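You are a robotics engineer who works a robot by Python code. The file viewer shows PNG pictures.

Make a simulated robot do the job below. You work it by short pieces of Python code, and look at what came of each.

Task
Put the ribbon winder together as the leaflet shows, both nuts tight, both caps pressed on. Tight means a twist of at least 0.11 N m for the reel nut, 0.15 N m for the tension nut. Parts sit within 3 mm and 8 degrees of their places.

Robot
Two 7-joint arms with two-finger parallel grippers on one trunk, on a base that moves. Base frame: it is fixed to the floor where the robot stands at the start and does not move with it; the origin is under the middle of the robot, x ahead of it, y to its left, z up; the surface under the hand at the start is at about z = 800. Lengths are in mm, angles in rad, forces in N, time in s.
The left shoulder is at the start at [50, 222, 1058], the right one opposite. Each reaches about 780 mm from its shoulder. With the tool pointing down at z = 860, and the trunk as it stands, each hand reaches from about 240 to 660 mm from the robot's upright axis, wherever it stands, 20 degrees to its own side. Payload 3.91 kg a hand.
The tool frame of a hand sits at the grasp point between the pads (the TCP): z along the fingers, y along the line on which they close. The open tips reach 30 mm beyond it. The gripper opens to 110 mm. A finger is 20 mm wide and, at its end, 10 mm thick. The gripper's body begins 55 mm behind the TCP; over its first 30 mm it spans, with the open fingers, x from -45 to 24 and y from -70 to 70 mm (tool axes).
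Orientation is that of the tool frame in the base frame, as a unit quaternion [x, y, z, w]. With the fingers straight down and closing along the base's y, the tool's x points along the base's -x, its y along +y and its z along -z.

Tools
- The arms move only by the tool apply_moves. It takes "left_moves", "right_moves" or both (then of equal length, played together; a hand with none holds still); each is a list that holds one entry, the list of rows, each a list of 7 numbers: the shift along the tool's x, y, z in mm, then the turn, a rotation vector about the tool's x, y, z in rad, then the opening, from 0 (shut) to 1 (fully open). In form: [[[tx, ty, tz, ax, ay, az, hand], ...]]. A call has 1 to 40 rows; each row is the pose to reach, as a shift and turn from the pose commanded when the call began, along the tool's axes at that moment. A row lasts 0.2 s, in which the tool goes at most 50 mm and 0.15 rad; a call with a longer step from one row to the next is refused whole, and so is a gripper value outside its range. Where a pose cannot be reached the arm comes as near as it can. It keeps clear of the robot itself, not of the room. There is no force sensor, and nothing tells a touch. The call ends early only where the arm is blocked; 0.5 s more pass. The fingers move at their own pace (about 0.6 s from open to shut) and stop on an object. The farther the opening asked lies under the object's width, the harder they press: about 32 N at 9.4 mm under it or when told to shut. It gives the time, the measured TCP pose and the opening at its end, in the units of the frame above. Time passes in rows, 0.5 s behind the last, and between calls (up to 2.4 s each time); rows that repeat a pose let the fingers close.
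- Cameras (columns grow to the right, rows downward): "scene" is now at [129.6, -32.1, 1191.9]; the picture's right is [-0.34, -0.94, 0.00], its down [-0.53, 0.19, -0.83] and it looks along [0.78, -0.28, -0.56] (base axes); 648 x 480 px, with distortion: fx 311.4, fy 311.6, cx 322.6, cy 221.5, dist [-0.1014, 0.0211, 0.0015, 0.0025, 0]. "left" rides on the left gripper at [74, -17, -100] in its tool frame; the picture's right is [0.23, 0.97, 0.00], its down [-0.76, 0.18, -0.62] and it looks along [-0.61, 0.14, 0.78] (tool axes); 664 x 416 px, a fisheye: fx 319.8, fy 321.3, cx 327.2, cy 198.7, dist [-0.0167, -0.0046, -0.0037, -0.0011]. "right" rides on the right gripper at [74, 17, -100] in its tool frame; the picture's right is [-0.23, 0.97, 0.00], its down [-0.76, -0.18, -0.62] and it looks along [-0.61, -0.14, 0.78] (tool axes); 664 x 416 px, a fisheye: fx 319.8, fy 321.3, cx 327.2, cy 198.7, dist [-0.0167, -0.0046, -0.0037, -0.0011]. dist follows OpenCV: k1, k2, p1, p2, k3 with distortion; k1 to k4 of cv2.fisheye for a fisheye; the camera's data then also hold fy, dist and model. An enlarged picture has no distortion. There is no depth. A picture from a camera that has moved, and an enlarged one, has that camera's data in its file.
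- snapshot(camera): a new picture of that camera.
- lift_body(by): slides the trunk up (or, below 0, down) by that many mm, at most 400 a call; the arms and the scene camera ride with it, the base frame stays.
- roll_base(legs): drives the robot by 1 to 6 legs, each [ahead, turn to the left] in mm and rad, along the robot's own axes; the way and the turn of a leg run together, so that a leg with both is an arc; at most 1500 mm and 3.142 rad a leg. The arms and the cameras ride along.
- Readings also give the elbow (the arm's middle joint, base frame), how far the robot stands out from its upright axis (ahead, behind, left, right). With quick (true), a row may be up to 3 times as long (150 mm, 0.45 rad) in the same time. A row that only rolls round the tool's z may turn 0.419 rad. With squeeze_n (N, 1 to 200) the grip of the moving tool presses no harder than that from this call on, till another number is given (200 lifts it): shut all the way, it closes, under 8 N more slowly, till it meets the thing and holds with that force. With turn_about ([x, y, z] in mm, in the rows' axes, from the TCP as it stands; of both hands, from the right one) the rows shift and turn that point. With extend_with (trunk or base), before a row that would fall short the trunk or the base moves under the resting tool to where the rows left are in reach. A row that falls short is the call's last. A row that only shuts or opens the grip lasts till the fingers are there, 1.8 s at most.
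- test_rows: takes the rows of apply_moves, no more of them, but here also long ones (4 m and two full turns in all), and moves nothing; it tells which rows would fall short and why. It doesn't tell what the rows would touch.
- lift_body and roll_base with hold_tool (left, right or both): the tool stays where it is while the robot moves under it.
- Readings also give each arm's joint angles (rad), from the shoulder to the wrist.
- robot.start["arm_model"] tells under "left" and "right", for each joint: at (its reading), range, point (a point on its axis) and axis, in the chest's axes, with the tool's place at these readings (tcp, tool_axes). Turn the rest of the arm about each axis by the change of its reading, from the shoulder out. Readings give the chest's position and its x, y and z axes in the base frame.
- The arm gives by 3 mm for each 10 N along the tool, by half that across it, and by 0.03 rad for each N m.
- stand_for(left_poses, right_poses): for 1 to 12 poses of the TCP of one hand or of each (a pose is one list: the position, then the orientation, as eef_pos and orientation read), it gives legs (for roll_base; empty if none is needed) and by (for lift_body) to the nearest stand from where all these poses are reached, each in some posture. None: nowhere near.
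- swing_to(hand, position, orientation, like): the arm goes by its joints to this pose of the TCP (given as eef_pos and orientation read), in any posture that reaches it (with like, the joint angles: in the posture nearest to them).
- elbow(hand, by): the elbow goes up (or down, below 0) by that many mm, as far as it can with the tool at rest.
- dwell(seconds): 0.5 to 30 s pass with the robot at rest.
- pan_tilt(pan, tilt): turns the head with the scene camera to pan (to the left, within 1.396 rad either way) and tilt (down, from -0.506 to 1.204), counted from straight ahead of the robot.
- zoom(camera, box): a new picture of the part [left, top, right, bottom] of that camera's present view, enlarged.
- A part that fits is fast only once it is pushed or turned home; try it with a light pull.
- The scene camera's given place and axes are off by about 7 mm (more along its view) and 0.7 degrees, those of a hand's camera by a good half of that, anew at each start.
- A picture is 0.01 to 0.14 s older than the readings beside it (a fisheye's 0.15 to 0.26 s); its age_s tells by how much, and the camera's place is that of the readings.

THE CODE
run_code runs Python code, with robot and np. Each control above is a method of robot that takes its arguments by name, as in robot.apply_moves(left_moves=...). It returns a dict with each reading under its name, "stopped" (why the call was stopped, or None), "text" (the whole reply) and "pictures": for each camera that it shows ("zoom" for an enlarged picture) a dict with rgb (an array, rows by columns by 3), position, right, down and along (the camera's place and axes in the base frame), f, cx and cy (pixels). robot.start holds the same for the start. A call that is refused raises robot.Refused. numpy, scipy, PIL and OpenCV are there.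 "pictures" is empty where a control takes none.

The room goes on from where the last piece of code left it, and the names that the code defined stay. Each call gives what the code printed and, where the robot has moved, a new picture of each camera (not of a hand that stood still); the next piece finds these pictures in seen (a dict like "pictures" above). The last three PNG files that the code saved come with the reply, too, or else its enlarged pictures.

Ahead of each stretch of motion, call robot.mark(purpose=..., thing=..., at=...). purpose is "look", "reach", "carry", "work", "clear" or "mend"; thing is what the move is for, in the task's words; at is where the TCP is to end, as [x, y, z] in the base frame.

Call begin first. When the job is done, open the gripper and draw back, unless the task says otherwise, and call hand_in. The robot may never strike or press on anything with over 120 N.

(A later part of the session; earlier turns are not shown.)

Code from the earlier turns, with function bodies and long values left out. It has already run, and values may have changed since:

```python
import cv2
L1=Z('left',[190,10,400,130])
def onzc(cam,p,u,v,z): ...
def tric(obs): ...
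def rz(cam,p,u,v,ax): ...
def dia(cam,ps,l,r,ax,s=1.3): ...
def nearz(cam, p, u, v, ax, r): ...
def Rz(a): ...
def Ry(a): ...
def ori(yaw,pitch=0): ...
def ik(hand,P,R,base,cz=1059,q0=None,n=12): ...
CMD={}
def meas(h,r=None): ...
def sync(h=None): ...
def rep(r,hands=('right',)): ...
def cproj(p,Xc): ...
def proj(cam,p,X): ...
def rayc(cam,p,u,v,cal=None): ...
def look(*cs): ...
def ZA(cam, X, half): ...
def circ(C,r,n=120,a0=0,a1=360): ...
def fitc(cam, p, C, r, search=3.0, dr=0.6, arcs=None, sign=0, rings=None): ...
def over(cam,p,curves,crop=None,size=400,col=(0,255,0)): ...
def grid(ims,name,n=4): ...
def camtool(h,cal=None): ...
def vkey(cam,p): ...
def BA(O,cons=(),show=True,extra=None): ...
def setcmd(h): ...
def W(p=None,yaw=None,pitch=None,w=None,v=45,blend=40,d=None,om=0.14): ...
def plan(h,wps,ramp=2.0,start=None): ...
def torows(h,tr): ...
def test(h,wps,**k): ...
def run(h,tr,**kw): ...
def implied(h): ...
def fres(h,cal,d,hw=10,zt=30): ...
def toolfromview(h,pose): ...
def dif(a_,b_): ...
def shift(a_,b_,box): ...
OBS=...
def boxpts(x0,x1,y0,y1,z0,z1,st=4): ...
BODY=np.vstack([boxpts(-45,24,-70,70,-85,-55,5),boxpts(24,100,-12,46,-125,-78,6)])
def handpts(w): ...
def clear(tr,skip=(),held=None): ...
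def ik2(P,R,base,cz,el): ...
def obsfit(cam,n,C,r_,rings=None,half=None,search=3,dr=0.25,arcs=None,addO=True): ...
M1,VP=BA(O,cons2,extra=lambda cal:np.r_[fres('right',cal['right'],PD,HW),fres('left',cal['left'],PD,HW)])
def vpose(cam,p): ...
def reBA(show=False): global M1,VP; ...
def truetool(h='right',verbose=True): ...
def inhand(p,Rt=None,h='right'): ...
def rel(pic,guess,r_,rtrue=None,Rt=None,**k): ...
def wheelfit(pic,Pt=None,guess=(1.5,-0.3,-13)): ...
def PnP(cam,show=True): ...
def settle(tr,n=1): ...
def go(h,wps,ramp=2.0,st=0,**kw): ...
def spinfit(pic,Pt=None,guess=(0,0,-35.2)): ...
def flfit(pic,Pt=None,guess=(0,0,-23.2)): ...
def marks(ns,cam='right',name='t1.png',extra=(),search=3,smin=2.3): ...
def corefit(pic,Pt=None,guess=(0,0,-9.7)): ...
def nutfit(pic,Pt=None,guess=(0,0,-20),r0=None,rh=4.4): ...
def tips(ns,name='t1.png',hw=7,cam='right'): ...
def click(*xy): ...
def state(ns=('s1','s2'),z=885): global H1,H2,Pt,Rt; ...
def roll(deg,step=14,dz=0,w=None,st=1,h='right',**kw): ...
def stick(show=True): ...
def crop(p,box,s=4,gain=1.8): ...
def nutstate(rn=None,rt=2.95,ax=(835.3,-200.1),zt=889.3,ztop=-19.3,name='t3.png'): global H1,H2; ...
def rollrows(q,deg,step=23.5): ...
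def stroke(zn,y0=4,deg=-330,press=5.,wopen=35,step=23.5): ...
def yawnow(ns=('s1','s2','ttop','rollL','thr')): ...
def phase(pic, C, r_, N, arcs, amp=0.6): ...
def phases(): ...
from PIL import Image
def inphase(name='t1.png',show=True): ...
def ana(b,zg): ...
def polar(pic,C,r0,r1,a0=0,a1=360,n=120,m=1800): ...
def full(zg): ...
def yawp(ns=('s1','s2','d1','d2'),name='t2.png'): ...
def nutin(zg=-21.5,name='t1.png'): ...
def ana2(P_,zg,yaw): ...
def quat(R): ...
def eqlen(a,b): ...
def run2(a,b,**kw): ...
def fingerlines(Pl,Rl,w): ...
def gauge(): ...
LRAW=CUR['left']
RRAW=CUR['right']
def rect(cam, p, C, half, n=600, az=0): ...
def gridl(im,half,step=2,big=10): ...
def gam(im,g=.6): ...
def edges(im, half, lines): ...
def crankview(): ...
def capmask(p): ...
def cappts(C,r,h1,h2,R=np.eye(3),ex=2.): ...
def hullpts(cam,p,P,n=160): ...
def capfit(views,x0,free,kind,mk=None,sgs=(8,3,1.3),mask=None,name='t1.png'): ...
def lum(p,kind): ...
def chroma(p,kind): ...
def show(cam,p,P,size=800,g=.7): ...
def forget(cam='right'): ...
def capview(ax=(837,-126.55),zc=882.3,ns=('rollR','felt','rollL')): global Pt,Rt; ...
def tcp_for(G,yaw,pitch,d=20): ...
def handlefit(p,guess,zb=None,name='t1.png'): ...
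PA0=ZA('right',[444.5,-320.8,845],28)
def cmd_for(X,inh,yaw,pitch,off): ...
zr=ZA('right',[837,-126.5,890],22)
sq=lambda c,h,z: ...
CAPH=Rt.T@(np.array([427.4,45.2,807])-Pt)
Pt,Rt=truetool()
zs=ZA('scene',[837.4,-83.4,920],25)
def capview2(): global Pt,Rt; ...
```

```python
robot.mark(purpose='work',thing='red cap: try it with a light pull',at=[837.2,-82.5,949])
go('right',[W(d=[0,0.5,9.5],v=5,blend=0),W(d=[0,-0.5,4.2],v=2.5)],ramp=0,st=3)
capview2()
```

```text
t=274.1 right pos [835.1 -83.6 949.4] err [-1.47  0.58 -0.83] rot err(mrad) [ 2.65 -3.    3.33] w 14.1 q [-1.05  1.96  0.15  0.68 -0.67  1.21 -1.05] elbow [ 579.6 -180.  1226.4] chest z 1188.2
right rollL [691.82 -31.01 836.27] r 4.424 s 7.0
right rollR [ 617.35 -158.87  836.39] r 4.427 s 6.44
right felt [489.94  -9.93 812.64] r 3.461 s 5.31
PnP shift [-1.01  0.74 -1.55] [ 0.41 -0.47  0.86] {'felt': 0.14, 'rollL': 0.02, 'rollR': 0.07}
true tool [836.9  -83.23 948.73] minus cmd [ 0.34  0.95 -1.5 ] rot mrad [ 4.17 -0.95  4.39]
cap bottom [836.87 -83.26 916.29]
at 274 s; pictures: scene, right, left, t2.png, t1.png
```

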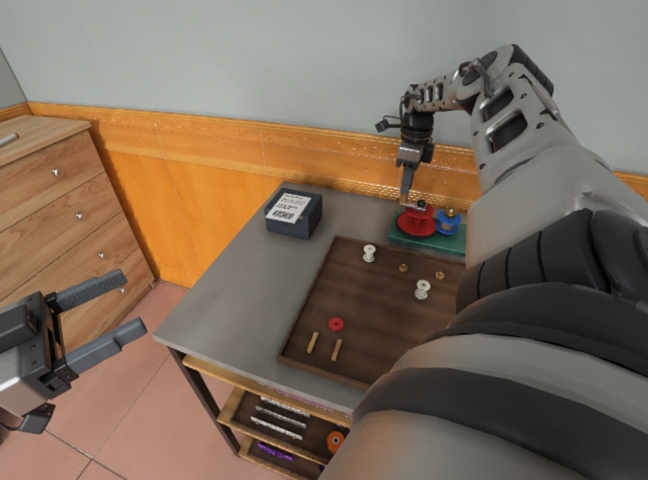

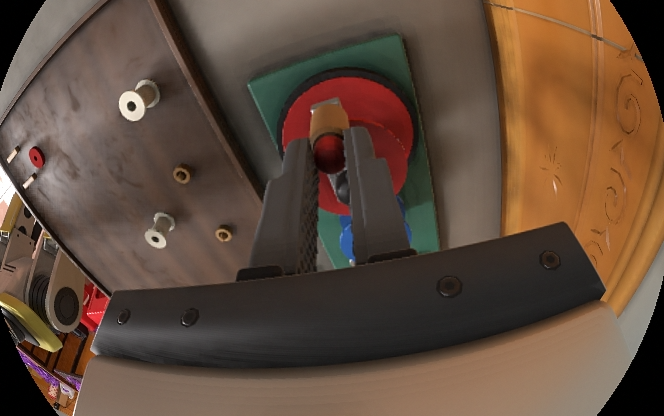

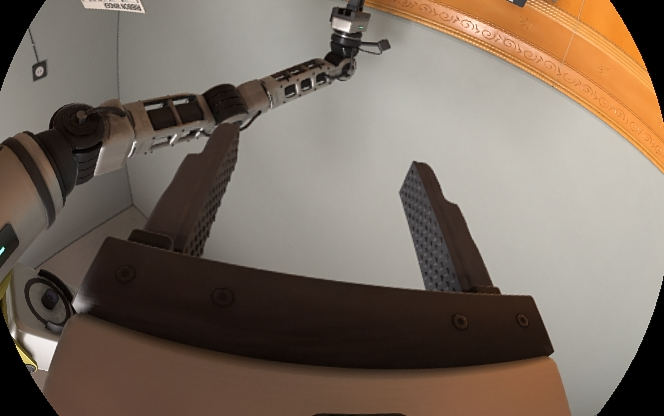

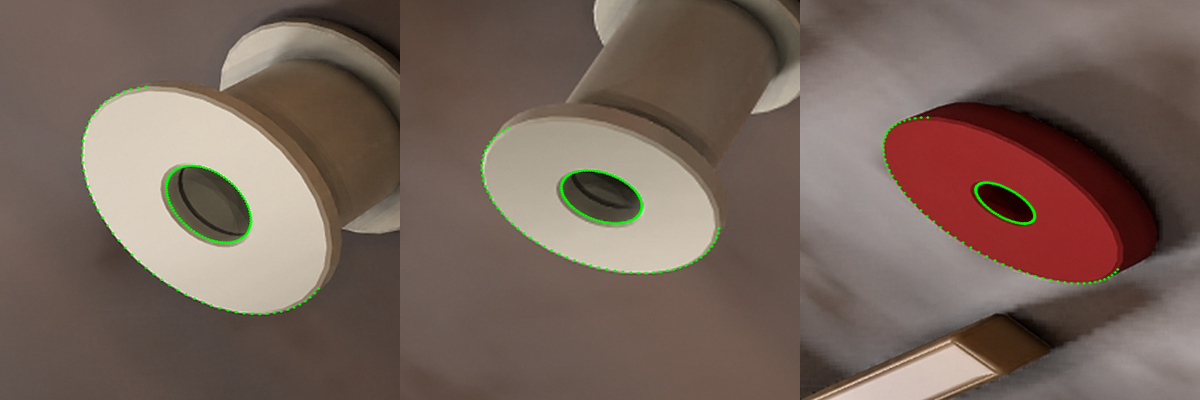

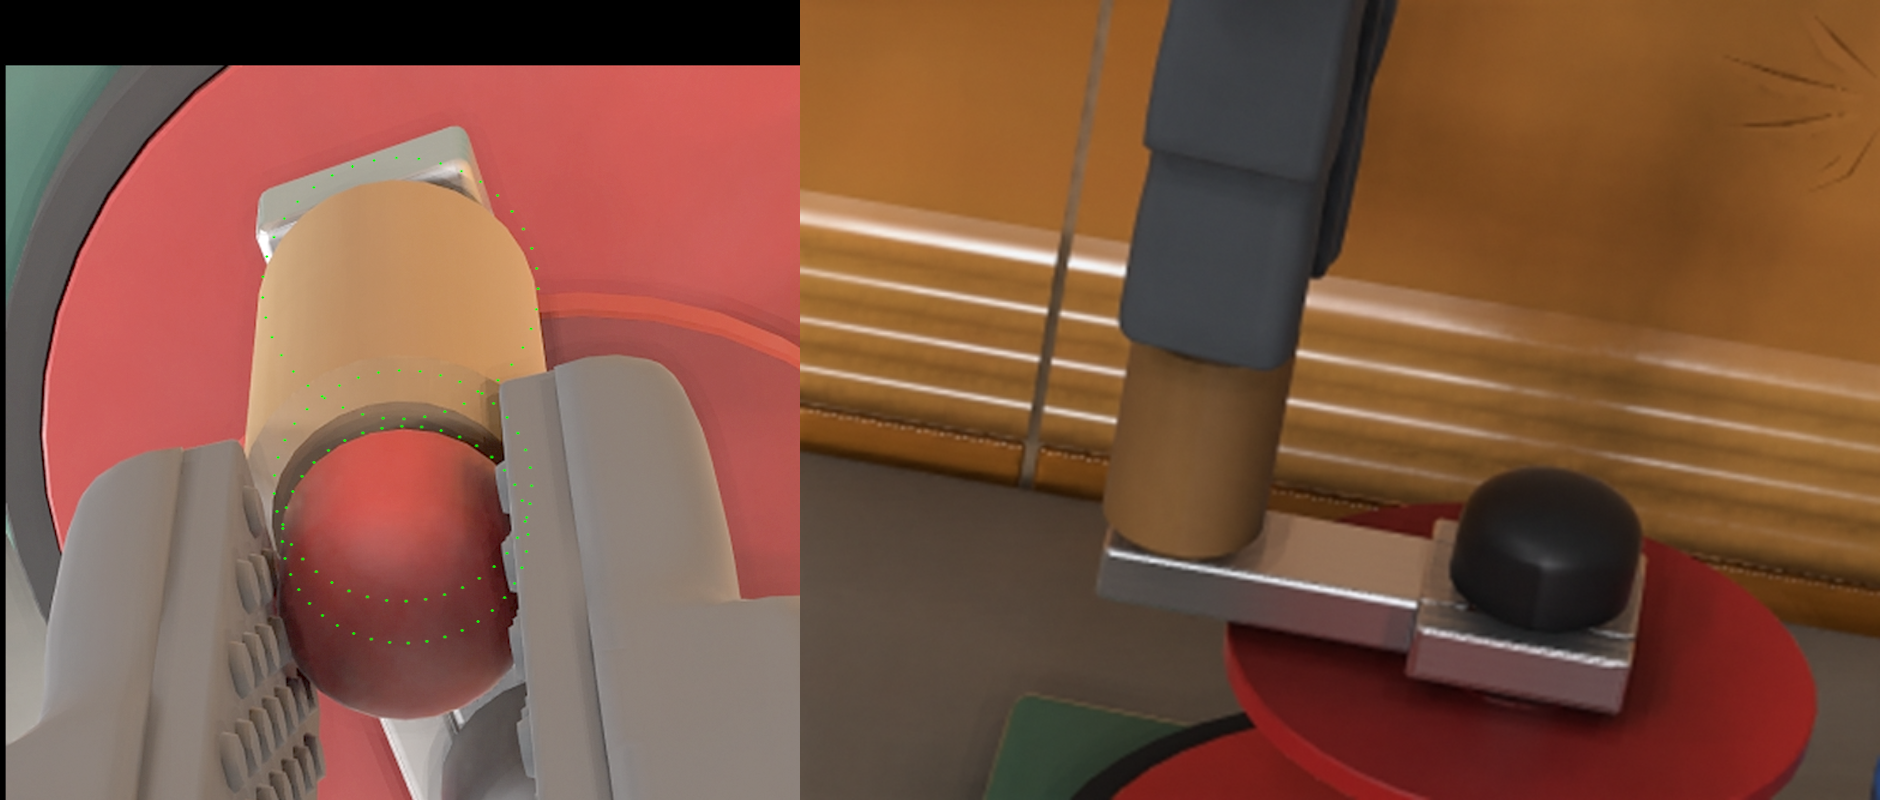

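```python
go('right',[W(d=[0,0,1.4],v=2.5)],ramp=0,st=3)
capview2()
```

```text
t=275.0 right pos [835.1 -84.  949.9] err [-1.47  0.18 -1.73] rot err(mrad) [ 2.82 -0.17  3.33] w 14.1 q [-1.04  1.96  0.14  0.69 -0.68  1.21 -1.05] elbow [ 579.1 -179.1 1228.5] chest z 1188.2
right rollL [691.71 -30.87 836.27] r 4.425 s 6.86
right rollR [ 617.24 -158.76  836.39] r 4.425 s 6.65
right felt [489.7   -9.73 812.64] r 3.463 s 5.35
PnP shift [-1.01  0.66 -1.65] [ 0.21 -0.56  0.98] {'felt': 0.15, 'rollL': 0.03, 'rollR': 0.07}
true tool [836.95 -83.77 949.19] minus cmd [ 0.38  0.41 -2.45] rot mrad [ 3.6  -0.43  4.32]
cap bottom [836.89 -83.82 916.75]
at 275 s; pictures: scene, t2.png, t1.png
```

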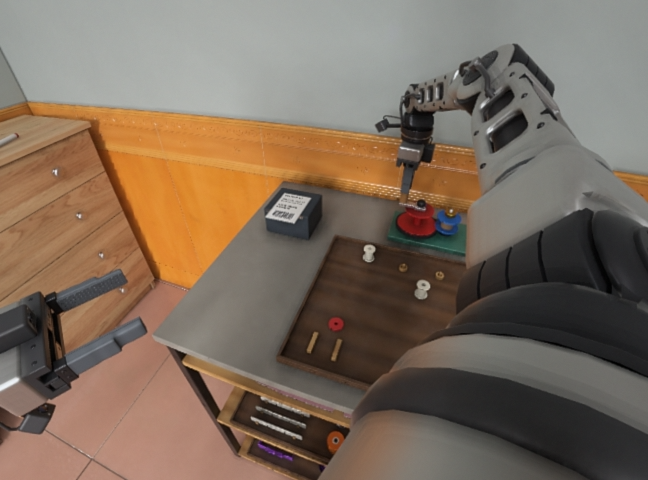

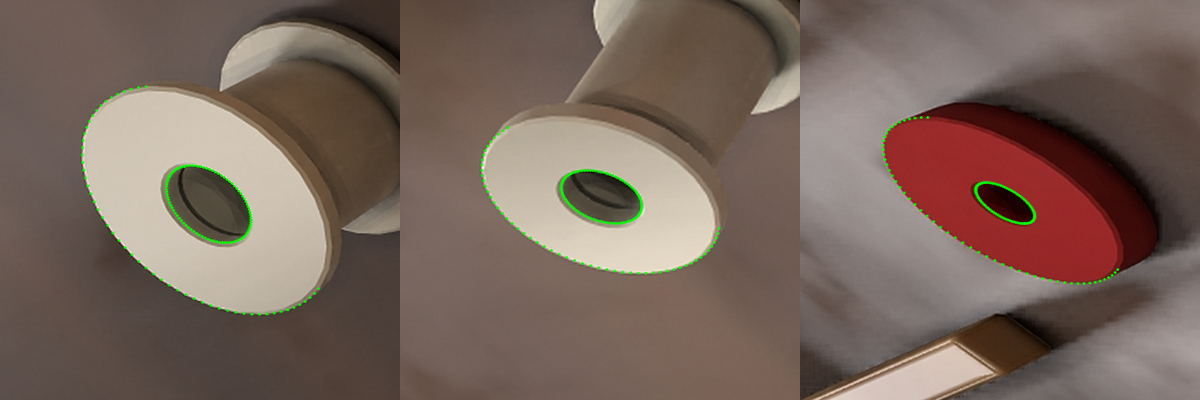

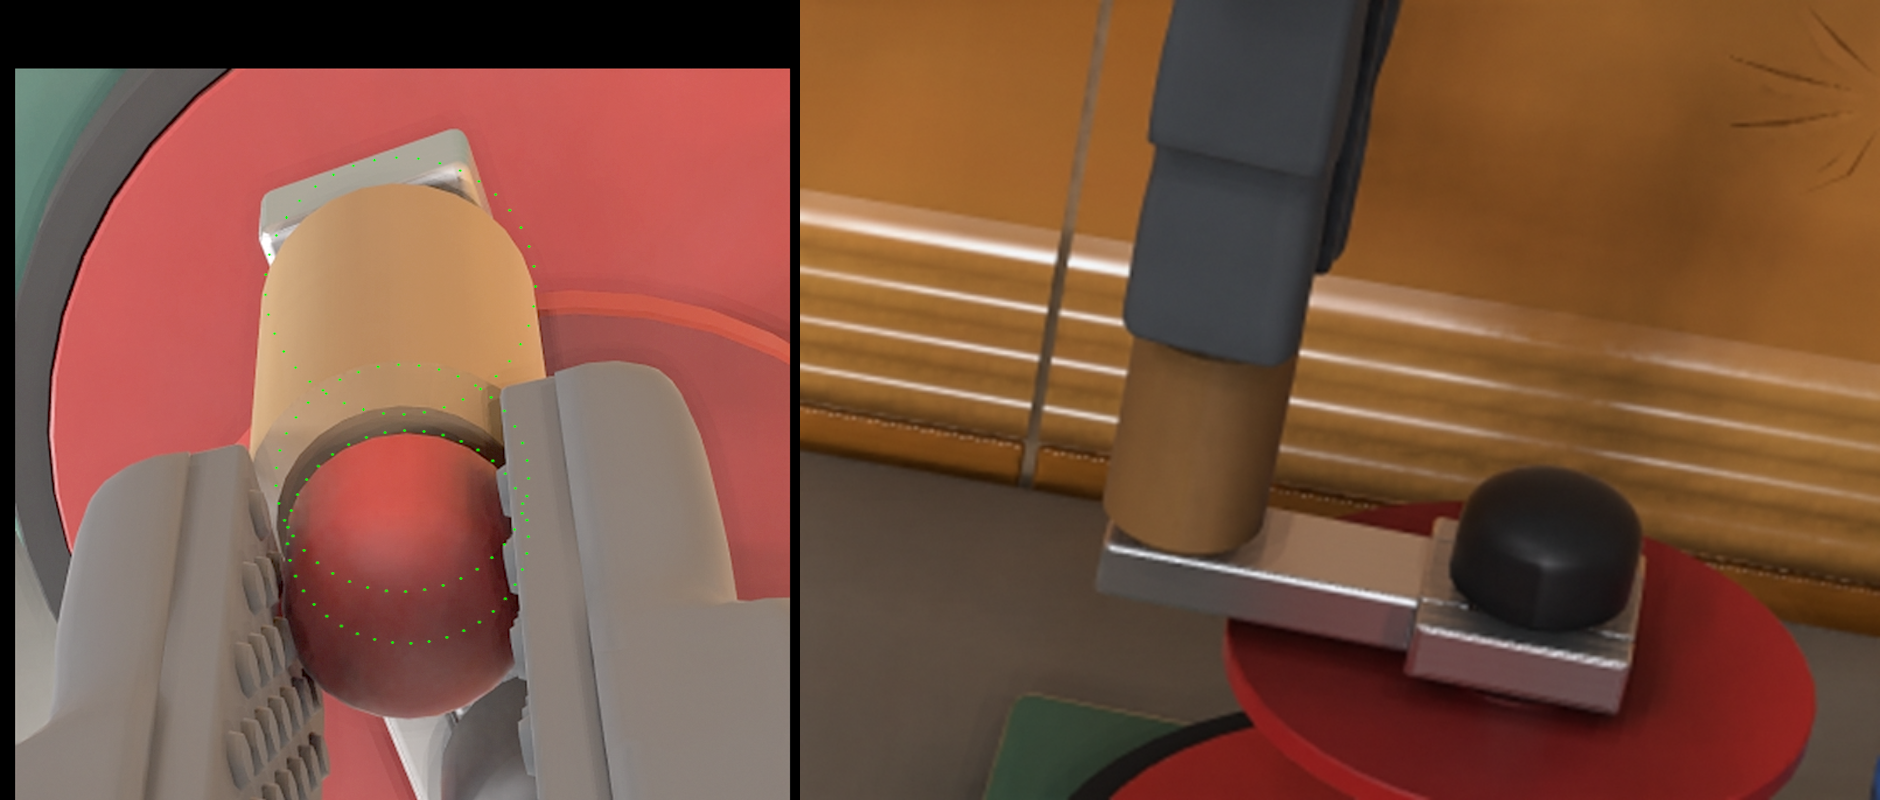

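```python
robot.mark(purpose='clear',thing='red cap',at=[837,-83,975])
go('right',[W(d=[0,0.4,-5.6],v=3,blend=0),W(d=[0,0,0.01],w=24)],ramp=0,st=1)
capview2()
s0=robot.start['pictures']
Image.fromarray(np.hstack([cv2.resize(s0['scene']['rgb'],(1080,800)),cv2.resize(RRAW['rgb'],(1277,800))])).save('t3.png')
```

```text
t=276.1 right pos [836.1 -81.1 946. ] err [-0.47  2.68 -0.04] rot err(mrad) [ 1.15 -4.32  3.33] w 24.2 q [-1.07  1.96  0.16  0.68 -0.66  1.2  -1.05] elbow [ 578.3 -178.  1227.6] chest z 1188.3
right rollL [692.67 -29.83 836.27] r 4.384 s 6.94
right rollR [ 619.02 -156.44  836.39] r 4.381 s 6.27
right felt [492.65  -8.82 812.64] r 3.424 s 5.27
PnP shift [-0.29 -0.11 -0.07] [-0.29  0.71  1.31] {'felt': 0.13, 'rollL': 0.04, 'rollR': 0.04}
true tool [837.29 -82.11 945.58] minus cmd [ 0.73  1.67 -0.46] rot mrad [-0.18 -2.41  4.65]
cap bottom [837.31 -82.29 913.15]
at 276 s; pictures: scene, right, left, t2.png, t1.png
```

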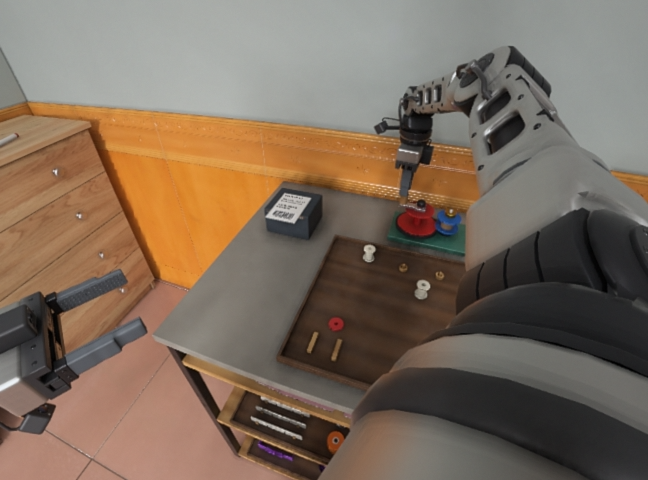

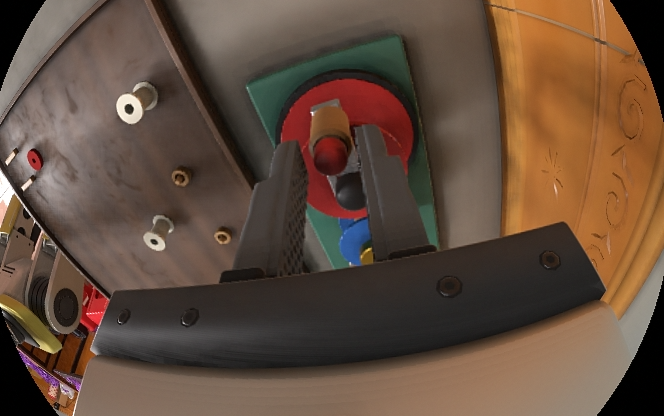

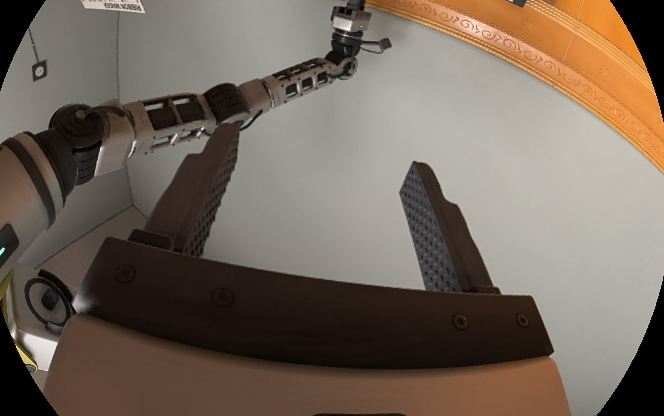

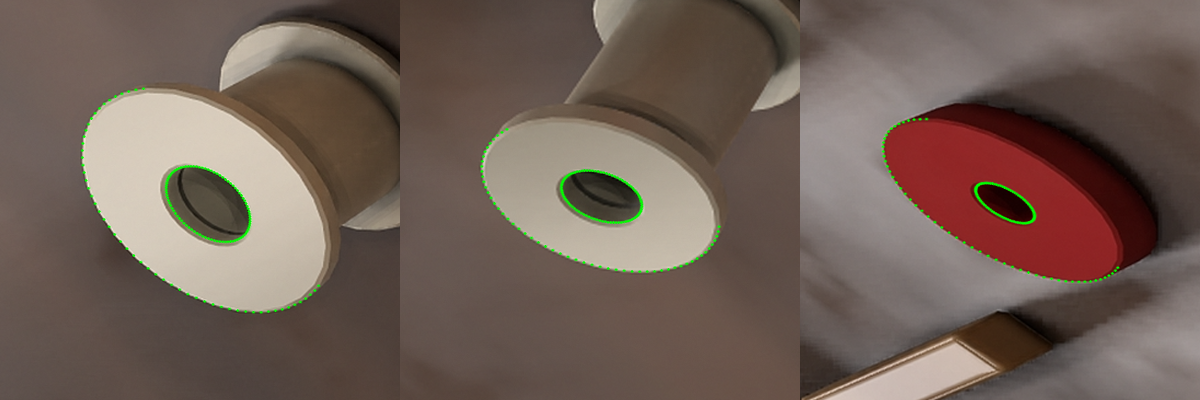

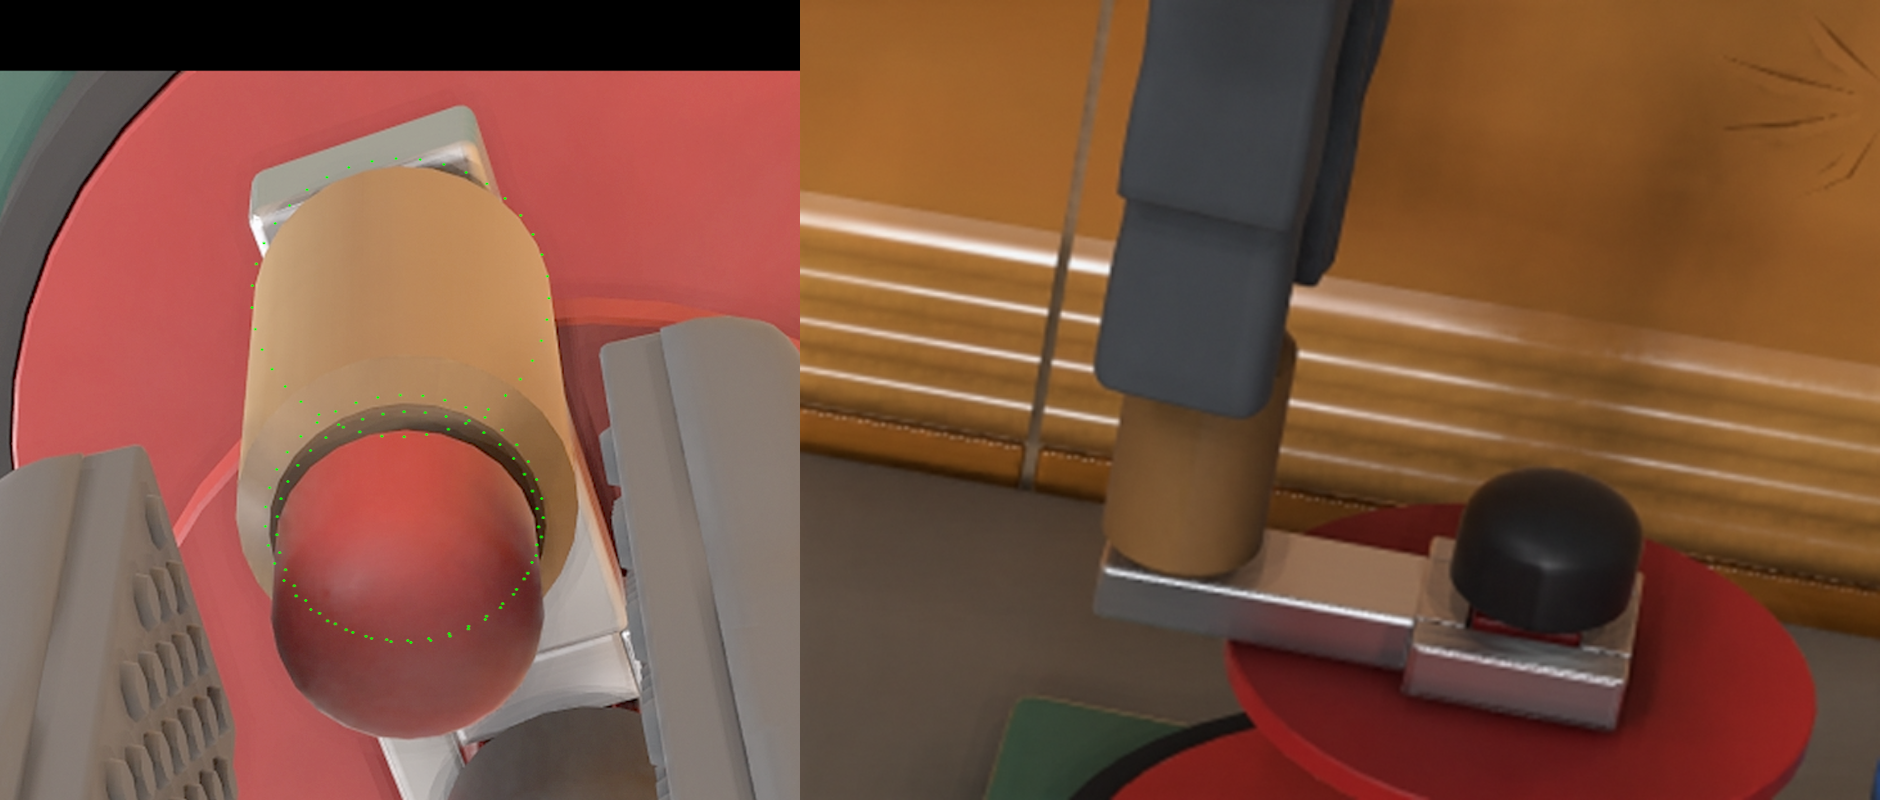

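```python
s0=robot.start['pictures']
Image.fromarray(cv2.resize(s0['scene']['rgb'],(1296,960))).save('t1.png')
Image.fromarray(cv2.resize(LRAW['rgb'],(1328,832))).save('t2.png')
print(L1['position'],L1['along'])
```

```text
[ 374.9  -41.5 1198.8] [ 0.61  0.14 -0.78]
at 276 s; pictures: t1.png, t2.png
```

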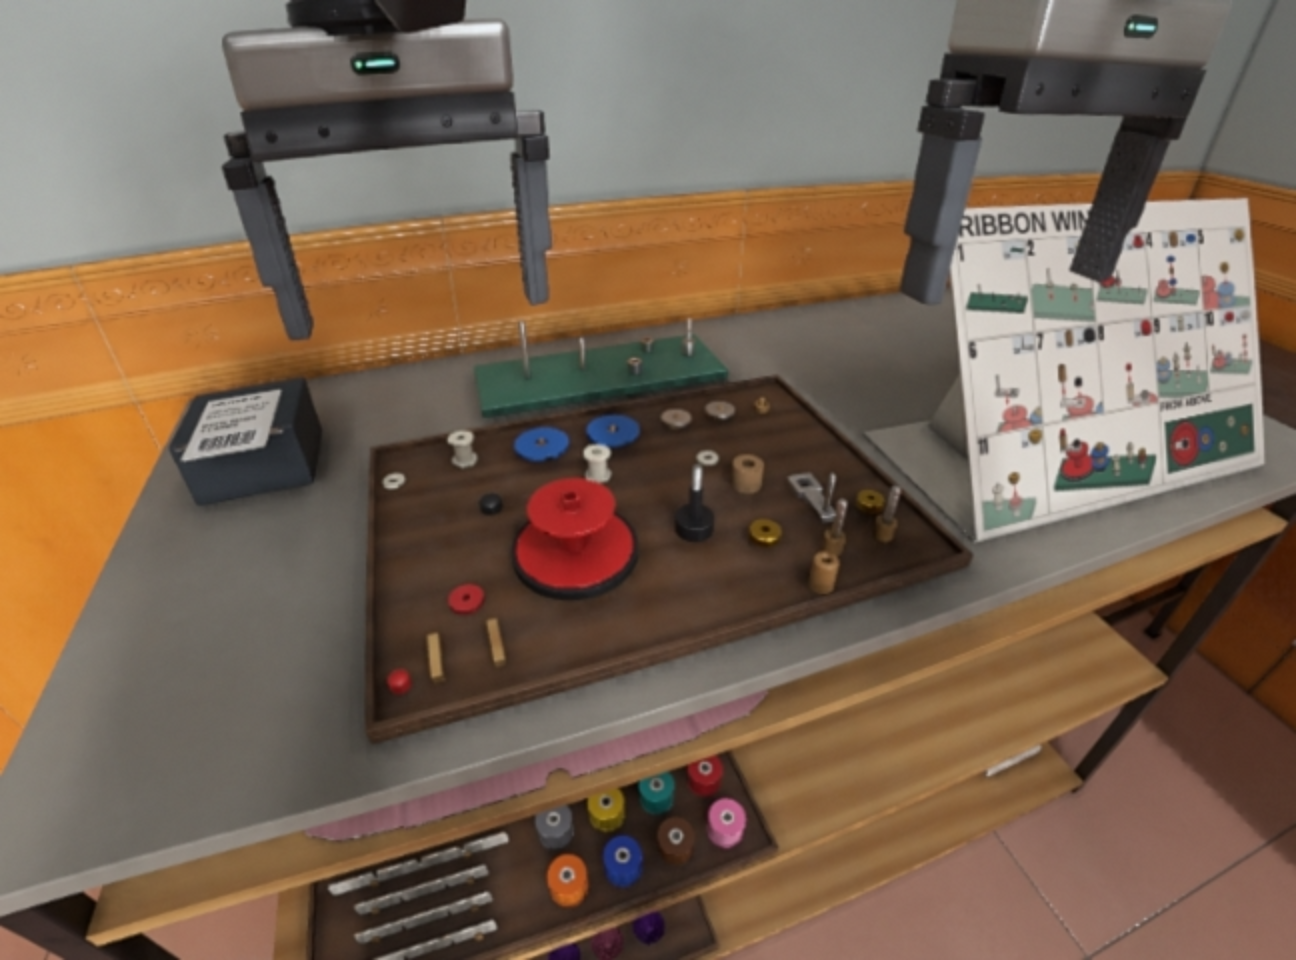

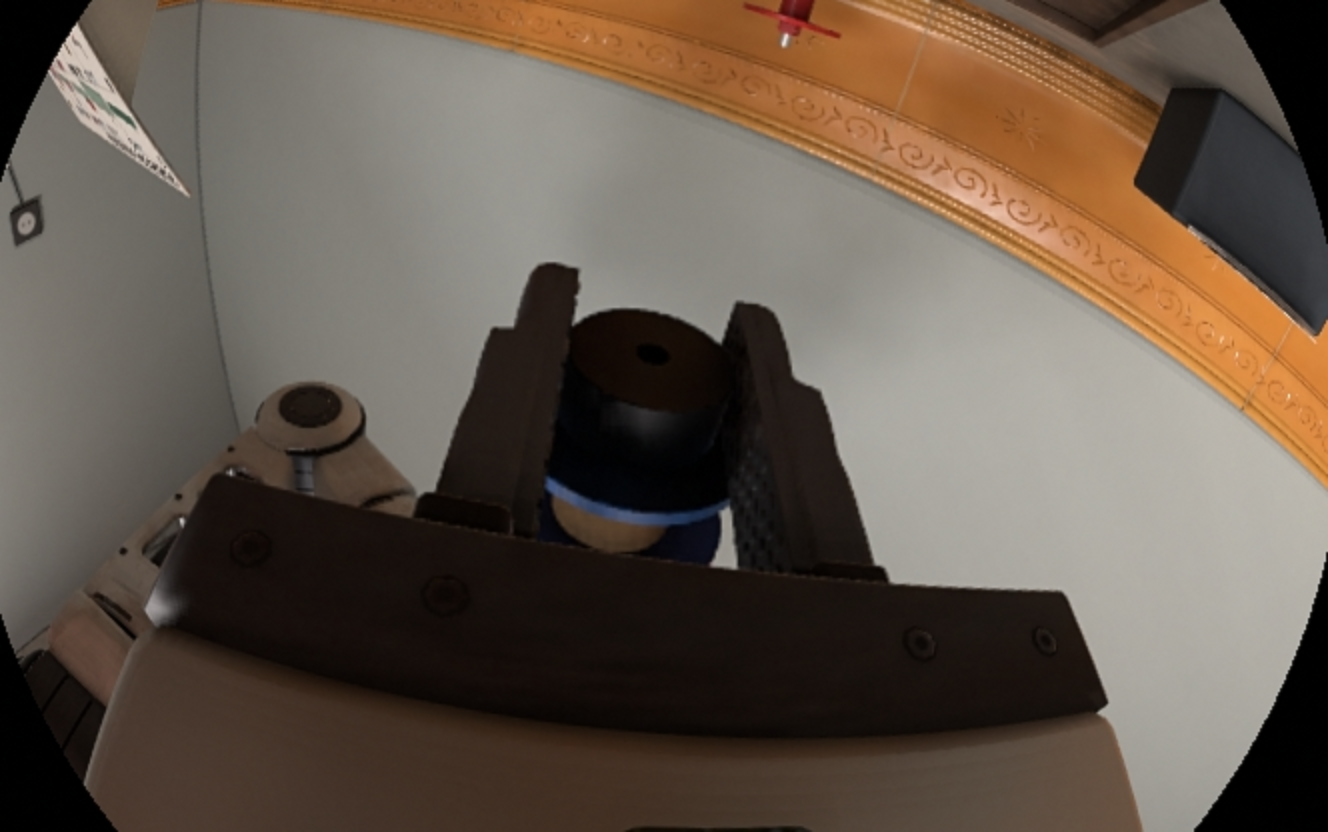

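```python
sc0=s0['scene'];LB_=onzc('scene',sc0,488.5,268.5,806);LT,e=tric([('scene',sc0,472.5,106),('left',LRAW,95,98.5)]);print(LB_,LT,e,onzc('scene',sc0,432.5,217,804),onzc('scene',sc0,632,232,806))
def leafclear(tr):
    best=1e9
    wr=np.array([[46*np.cos(a),46*np.sin(a),z] for a in np.linspace(0,6.283,16) for z in(-120,-160,-200,-235)])
    for q in tr:
        P=np.vstack([handpts(q[5]),wr])@ori(q[3],q[4]).T+q[:3]
        m=(P[:,2]<LT[2]+15)&(P[:,0]>400)&(P[:,0]<600)
        if m.any(): best=min(best,P[m,1].min()-max(LB_[1],LT[1]))
    print('leaflet clearance',round(best,1))
print(BODY.min(0),BODY.max(0))
OBS['cpinN']=(837.4,-82.5,8,928);OBS['handleN']=(837.4,-82.5,10,914)
for name,pin,s_,yw,pi,yw2 in(('A',[444.5,-320.8],[805.6,-260.7],-100,-15,-100),('B',[444.3,-376],[860.7,-297.1],-100,-15,-160),('B',[444.3,-376],[860.7,-297.1],-160,-15,-160),('B',[444.3,-376],[860.7,-297.1],-250,-15,-210),('A',[444.5,-320.8],[860.7,-297.1],-100,-15,-150),('B',[444.3,-376],[805.6,-260.7],-95,0,-95)):
    T=tcp_for(pin+[853],yw,pi);T2=tcp_for(s_+[862],yw2,pi)
    wps=[W(d=[0,0,30],v=25,blend=15),W(T+[25,5,50],yaw=yw,pitch=pi,w=20,blend=20),W(T+[0,0,28],v=20),W(T,v=40)]
    tr=plan('right',wps);st_=tr[-1];t2=plan('right',[W(d=[0,0,35],v=50,blend=0,om=.4),W(T2+[0,0,25],yaw=yw2,v=100,om=.4,blend=0),W(T2,v=25)],start=st_,ramp=0)
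    print(name,yw,pi,yw2,len(tr),len(t2),robot.test_rows(right_moves=[torows('right',np.vstack([tr,t2]))])['text'][:200]);leafclear(np.vstack([tr,t2]))
```

```text
[ 411.17 -459.02  806.  ] [ 556.39 -465.07 1063.72] [1.33 1.33] [ 594.37 -466.59  804.  ] [ 382.58 -873.5   806.  ]
[ -45.  -70. -125.] [100.  70. -55.]
A -100 -15 -100 15 6 every row is in reach
leaflet clearance 37.7
B -100 -15 -160 16 6 every row is in reach
leaflet clearance -17.5
B -160 -15 -160 16 6 every row is in reach
leaflet clearance -6.9
B -250 -15 -210 24 6 every row is in reach
leaflet clearance 0.4
A -100 -15 -150 15 6 every row is in reach
leaflet clearance 37.7
B -95 0 -95 16 6 every row is in reach
leaflet clearance 32.1
at 276 s; pictures: scene
```

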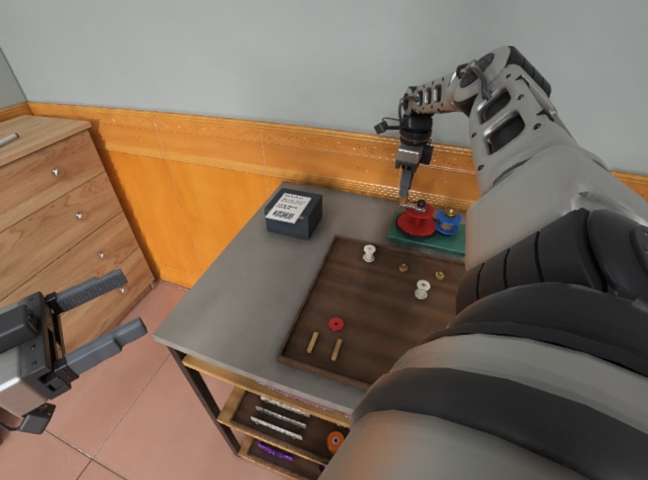

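```python
T=tcp_for([444.5,-320.8,853],-100,-15)
wps=[W(d=[0,0,30],v=25,blend=15),W(T+[25,5,48],yaw=-100,pitch=-15,w=22,blend=20),W(T+[-1.2,0.4,28],v=20)]
tr=plan('right',wps);clear(tr,skip=('cpinN',))
robot.mark(purpose='reach',thing='first steel pin',at=[float(x) for x in T])
go('right',wps,st=2)
look('scene','right');fs=marks(['nut2','d1','d2','rollR'],smin=3.5,name='t2.png',search=6);PnP('right');Pt,Rt=truetool()
PA1=ZA('right',[444.5,-320.8,845],24)
def pinfit(p,guess,name='t1.png',holder=True):
    g=fitc('right',p,guess,2.75,search=2,dr=.25);print('tip',g['C'],round(g['r'],2),round(g['s'],2));dr_=g['draw']
    if holder:
        gh_=fitc('right',p,[guess[0],guess[1],826],8.3,search=2.5,dr=.9,arcs=[(-120,120)]);print('holder',gh_['C'],round(gh_['r'],2),'tip on it',rz('right',p,*g['uv'],gh_['C']));dr_=dr_+gh_['draw']
    Image.fromarray(gam(over('right',p,dr_,size=900),.8)).save(name);return g
g=pinfit(PA1,[444.5,-320.8,863])
g0=fitc('right',PA0,[444.5,-320.8,863],2.75,search=2,dr=.25);print(tric([('right',PA1,*g['uv']),('right',PA0,*g0['uv'])]))
```

```text
clearance [('pinA', 7.5), ('handleN', 7.8), ('p1', 33.1), ('crankA', 38.7), ('pinB', 42.2)]
t=280.1 right pos [ 442.3 -326.7  899.8] err [-0.1  -1.2  -0.52] rot err(mrad) [-2.72 -0.23  4.49] w 22.7 q [ 0.68  2.56 -2.31  2.35  0.08  0.13 -2.43] elbow [ 389.3 -400.2 1365.9] chest z 1188.3
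right nut2 [ 480.85 -385.85  822.22] r 3.373 s 5.69
d1 out of view
right d2 [ 679.97 -323.3   818.  ] r 16.85 s 8.16
rollR out of view
PnP shift [-1.66  1.21  1.19] [ 0.65 -0.83 -1.6 ] {'nut2': 0.04, 'd2': 0.06}
true tool [ 443.41 -326.63  899.21] minus cmd [ 1.01 -1.13 -1.11] rot mrad [-0.96  0.7   2.66]
tip [ 444.27 -320.34  863.  ] 2.85 3.93
holder [ 444.22 -319.83  826.  ] 8.43 tip on it (np.float64(0.31652811636488065), np.float64(864.4778637179473))
(array([ 443.74, -320.64,  861.77]), array([0.35, 0.35]))
at 280 s; pictures: scene, right, t2.png, t1.png
```

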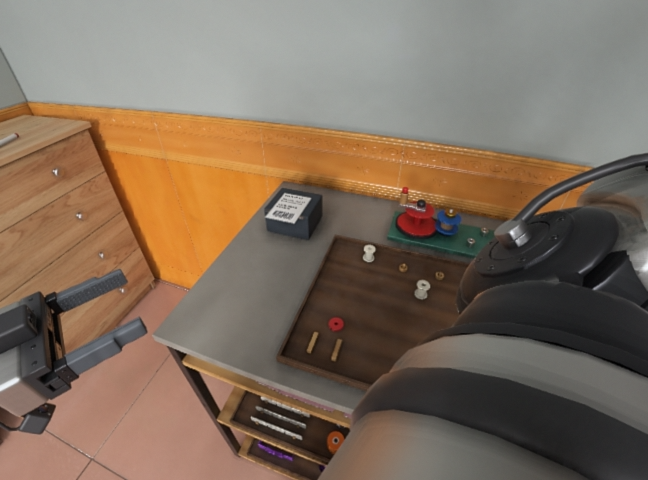

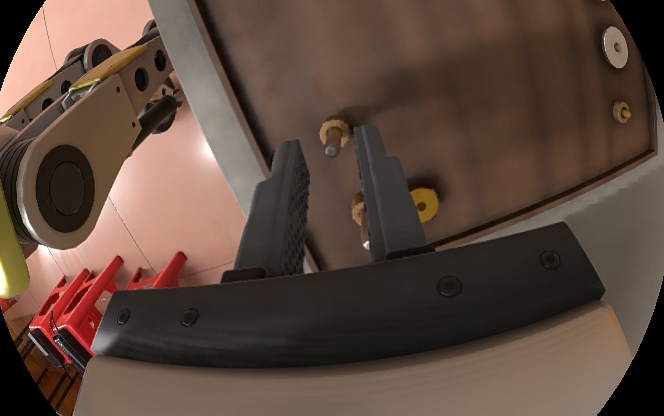

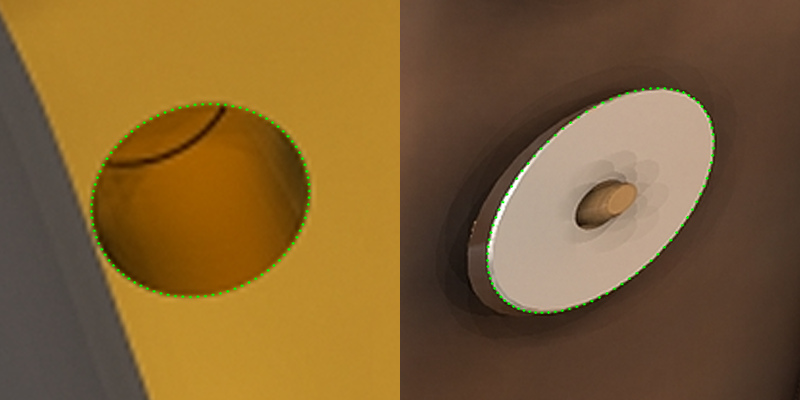

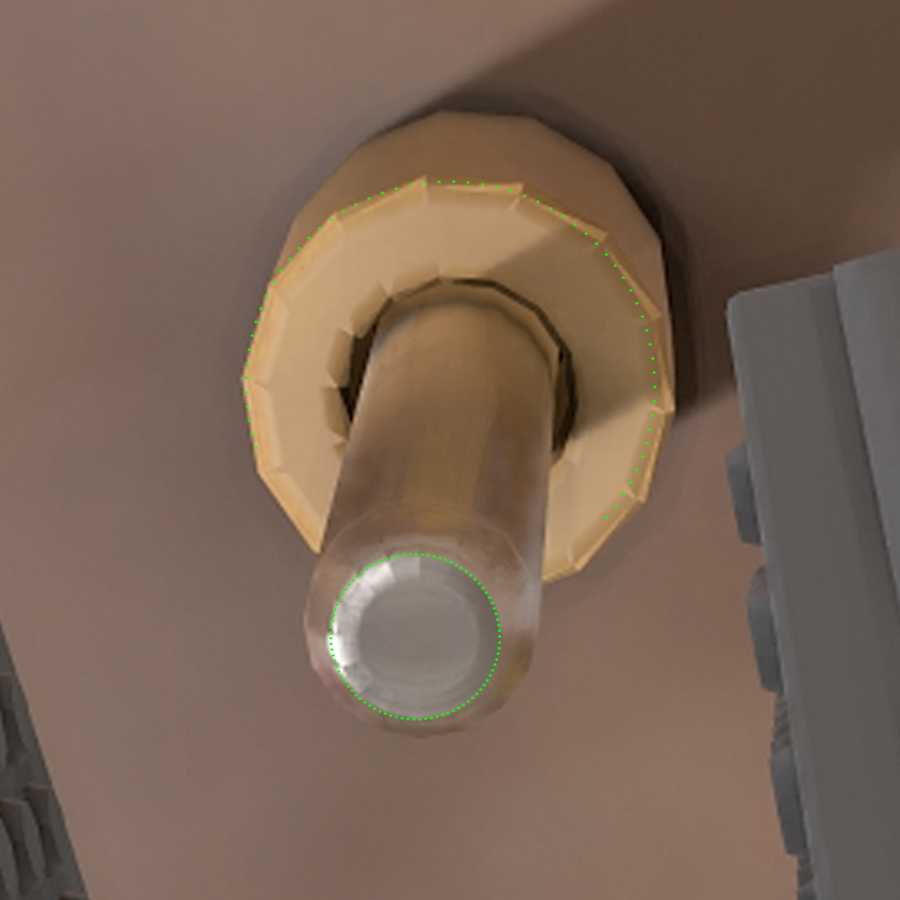

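```python
off=Pt-CMD['right'][0];T=np.array([444.3,-320.3,853])-20*Rt[:,2]-off;print(T)
wps=[W(T,w=17,v=12)];test('right',wps)
go('right',wps,ramp=1)
go('right',[W(w=0)],ramp=0,squeeze_n=22)
look('right');fs=marks(['nut2','d2'],smin=3.5,name='t2.png',search=6);PnP('right');Pt,Rt=truetool()
PA2=ZA('right',[444.5,-320.8,845],24);g=pinfit(PA2,[444.3,-320.3,862.5])
```

```text
[ 442.42 -324.25  873.43]
5 rows
every row is in reach
t=281.3 right pos [ 443.1 -324.8  871.5] err [ 0.68 -0.55 -1.93] rot err(mrad) [0.32 2.32 4.89] w 16.9 q [ 0.78  2.5  -2.38  2.31  0.07  0.07 -2.43] elbow [ 402.5 -416.4 1339.1] chest z 1188.3
t=281.9 right pos [ 443.1 -324.9  871.4] err [ 0.68 -0.65 -2.03] rot err(mrad) [0.32 2.32 4.89] w 6.8 q [ 0.78  2.5  -2.38  2.31  0.07  0.07 -2.43] elbow [ 402.5 -416.4 1339.1] chest z 1188.3
right nut2 [ 479.43 -385.4   822.22] r 3.398 s 6.08
right d2 [ 680.5  -322.18  818.  ] r 17.014 s 7.86
PnP shift [-0.07 -0.13 -0.54] [ 0.28 -0.73 -1.8 ] {'nut2': 0.02, 'd2': 0.05}
true tool [ 443.76 -325.74  871.91] minus cmd [ 1.35 -1.49 -1.52] rot mrad [0.5  0.89 4.63]
tip [ 444.68 -320.82  862.5 ] 2.81 3.28
holder [ 444.16 -319.28  826.  ] 7.76 tip on it (np.float64(1.2350310017481028), np.float64(865.5720338323734))
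at 282 s; pictures: scene, right, t2.png, t1.png
```

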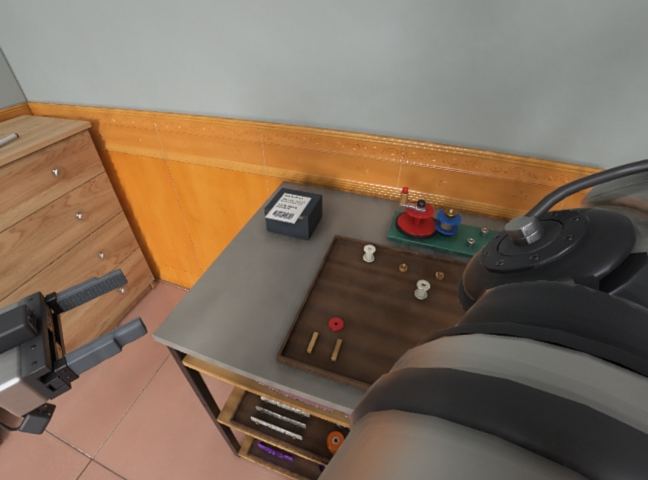

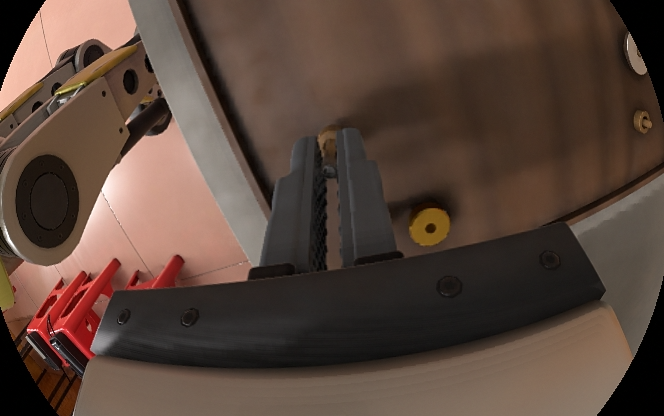

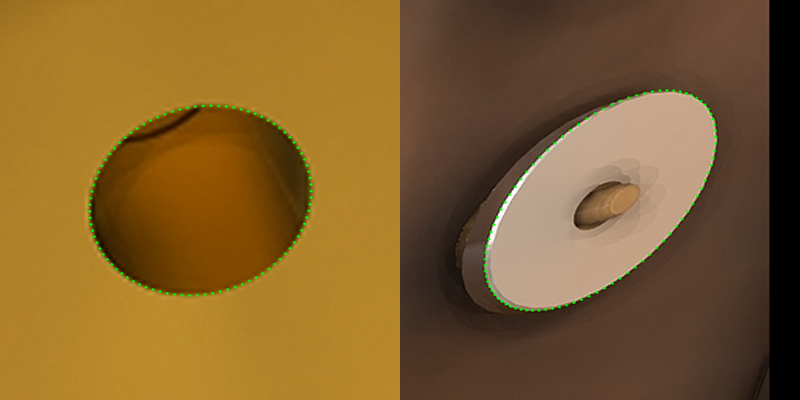

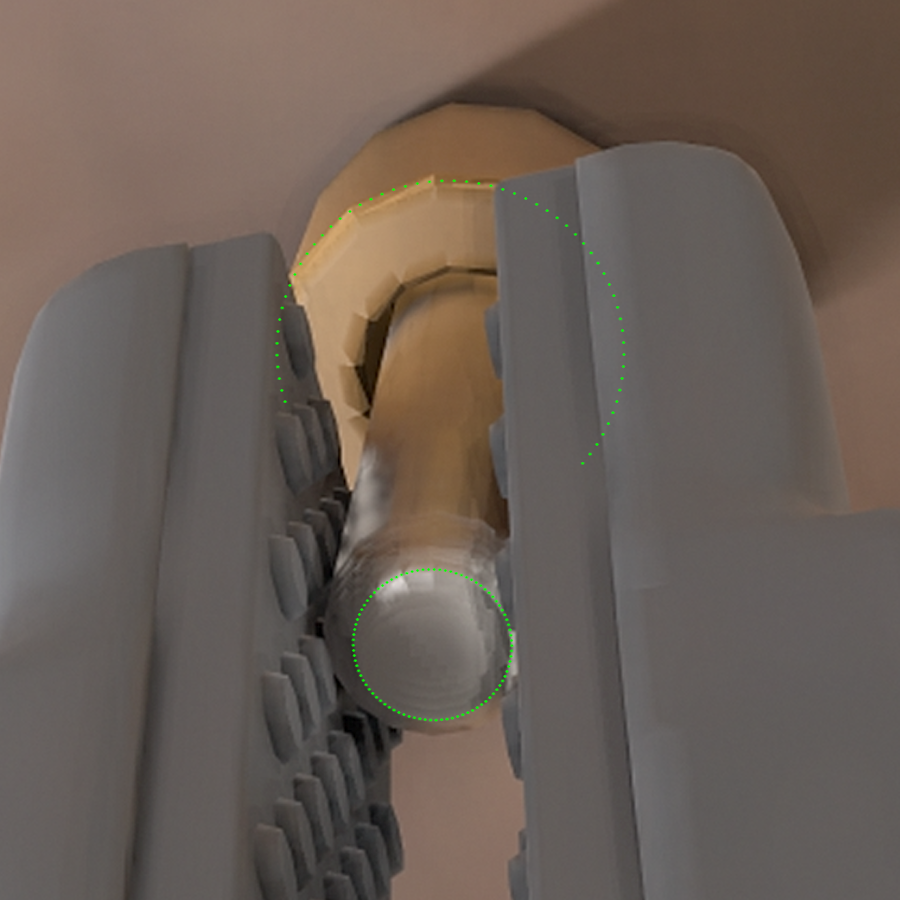

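```python
PB=Rt.T@(np.array([444.45,-319.9,807])-Pt);PT=Rt.T@(np.array([444.68,-320.8,862.5])-Pt);print(PB,PT);OBS.pop('pinA')
T=cmd_for(M1['s2']+[0,0,4],PB,-150,-15,[1.2,0.6,-1.0]);print(T)
heldp=np.array([PB+(PT-PB)*s for s in np.linspace(0,.6,6)])
wps=[W(d=[0,0,24],v=10,blend=0),W(d=[4,0,22],v=25,blend=12),W(T+[-22,2,24],yaw=-150,blend=16),W(T,v=12)]
tr=plan('right',wps);clear(tr,skip=('hA',),held=heldp);test('right',wps);leafclear(tr)
robot.mark(purpose='carry',thing='first steel pin, into the far socket',at=[float(x) for x in T+[1,1,-20]])
go('right',wps,st=2)
def pinview(sk,ns):
    global Pt,Rt,zr,zs
    look('scene','right');fs=marks(list(ns),smin=3.0,name='t2.png',search=6);PnP('right');Pt,Rt=truetool();B_=Pt+Rt@PB;U_=Rt@(PT-PB);U_/=np.linalg.norm(U_);print('pin bottom',B_,'axis',U_)
    zr=ZA('right',M1[sk]+[0,0,10],16);zs=ZA('scene',M1[sk]+[0,0,15],22)
    cs=[circ(B_+1.5*U_,4,24),circ(B_+15*U_,4,24),circ(Pt+Rt@PT,2.8,24),circ(M1[sk],4.95,30),circ(M1[sk],8.25,30)]
    grid([gam(over('right',zr,cs,size=900),.8),over('scene',zs,cs,size=900)],'t1.png')
pinview('s2',('s1','s2','d1','d2','rollR'))
```

```text
[-11.15  -0.25  64.22] [ 2.41  0.08 10.39]
[ 854.43 -300.92  900.56]
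clearance [('s2', 3.6), ('disc2', 34.6), ('pinB', 37.1), ('t', 38.8), ('s1', 38.9)]
16 rows
every row is in reach
leaflet clearance 39.3
t=285.6 right pos [ 854.7 -299.5  900.9] err [0.27 1.42 0.34] rot err(mrad) [ 2.76 -3.38  5.1 ] w 6.8 q [-0.63  1.81 -1.05  0.78  0.42  0.83 -1.  ] elbow [ 571.9 -251.3 1224.6] chest z 1187.4
right s1 [ 805.53 -261.87  830.58] r 4.927 s 7.16
right s2 [ 860.78 -298.08  830.64] r 4.8 s 2.77
s2 rejected
right d1 [ 682.46 -268.96  818.  ] r 16.94 s 0.57
d1 rejected
right d2 [ 683.94 -325.    818.  ] r 17.086 s 0.61
d2 rejected
right rollR [ 624.14 -154.79  836.39] r 4.472 s 0.95
rollR rejected
PnP shift [0.04 0.98 0.14] [ 0.4   0.02 -0.21] {'s1': 0.01}
true tool [ 856.15 -299.65  900.22] minus cmd [ 1.72  1.27 -0.33] rot mrad [ 3.2  -3.01  6.73]
pin bottom [ 861.27 -296.27  835.33] axis [-0.01 -0.02  1.  ]
at 286 s; pictures: scene, right, t2.png, t1.png
```

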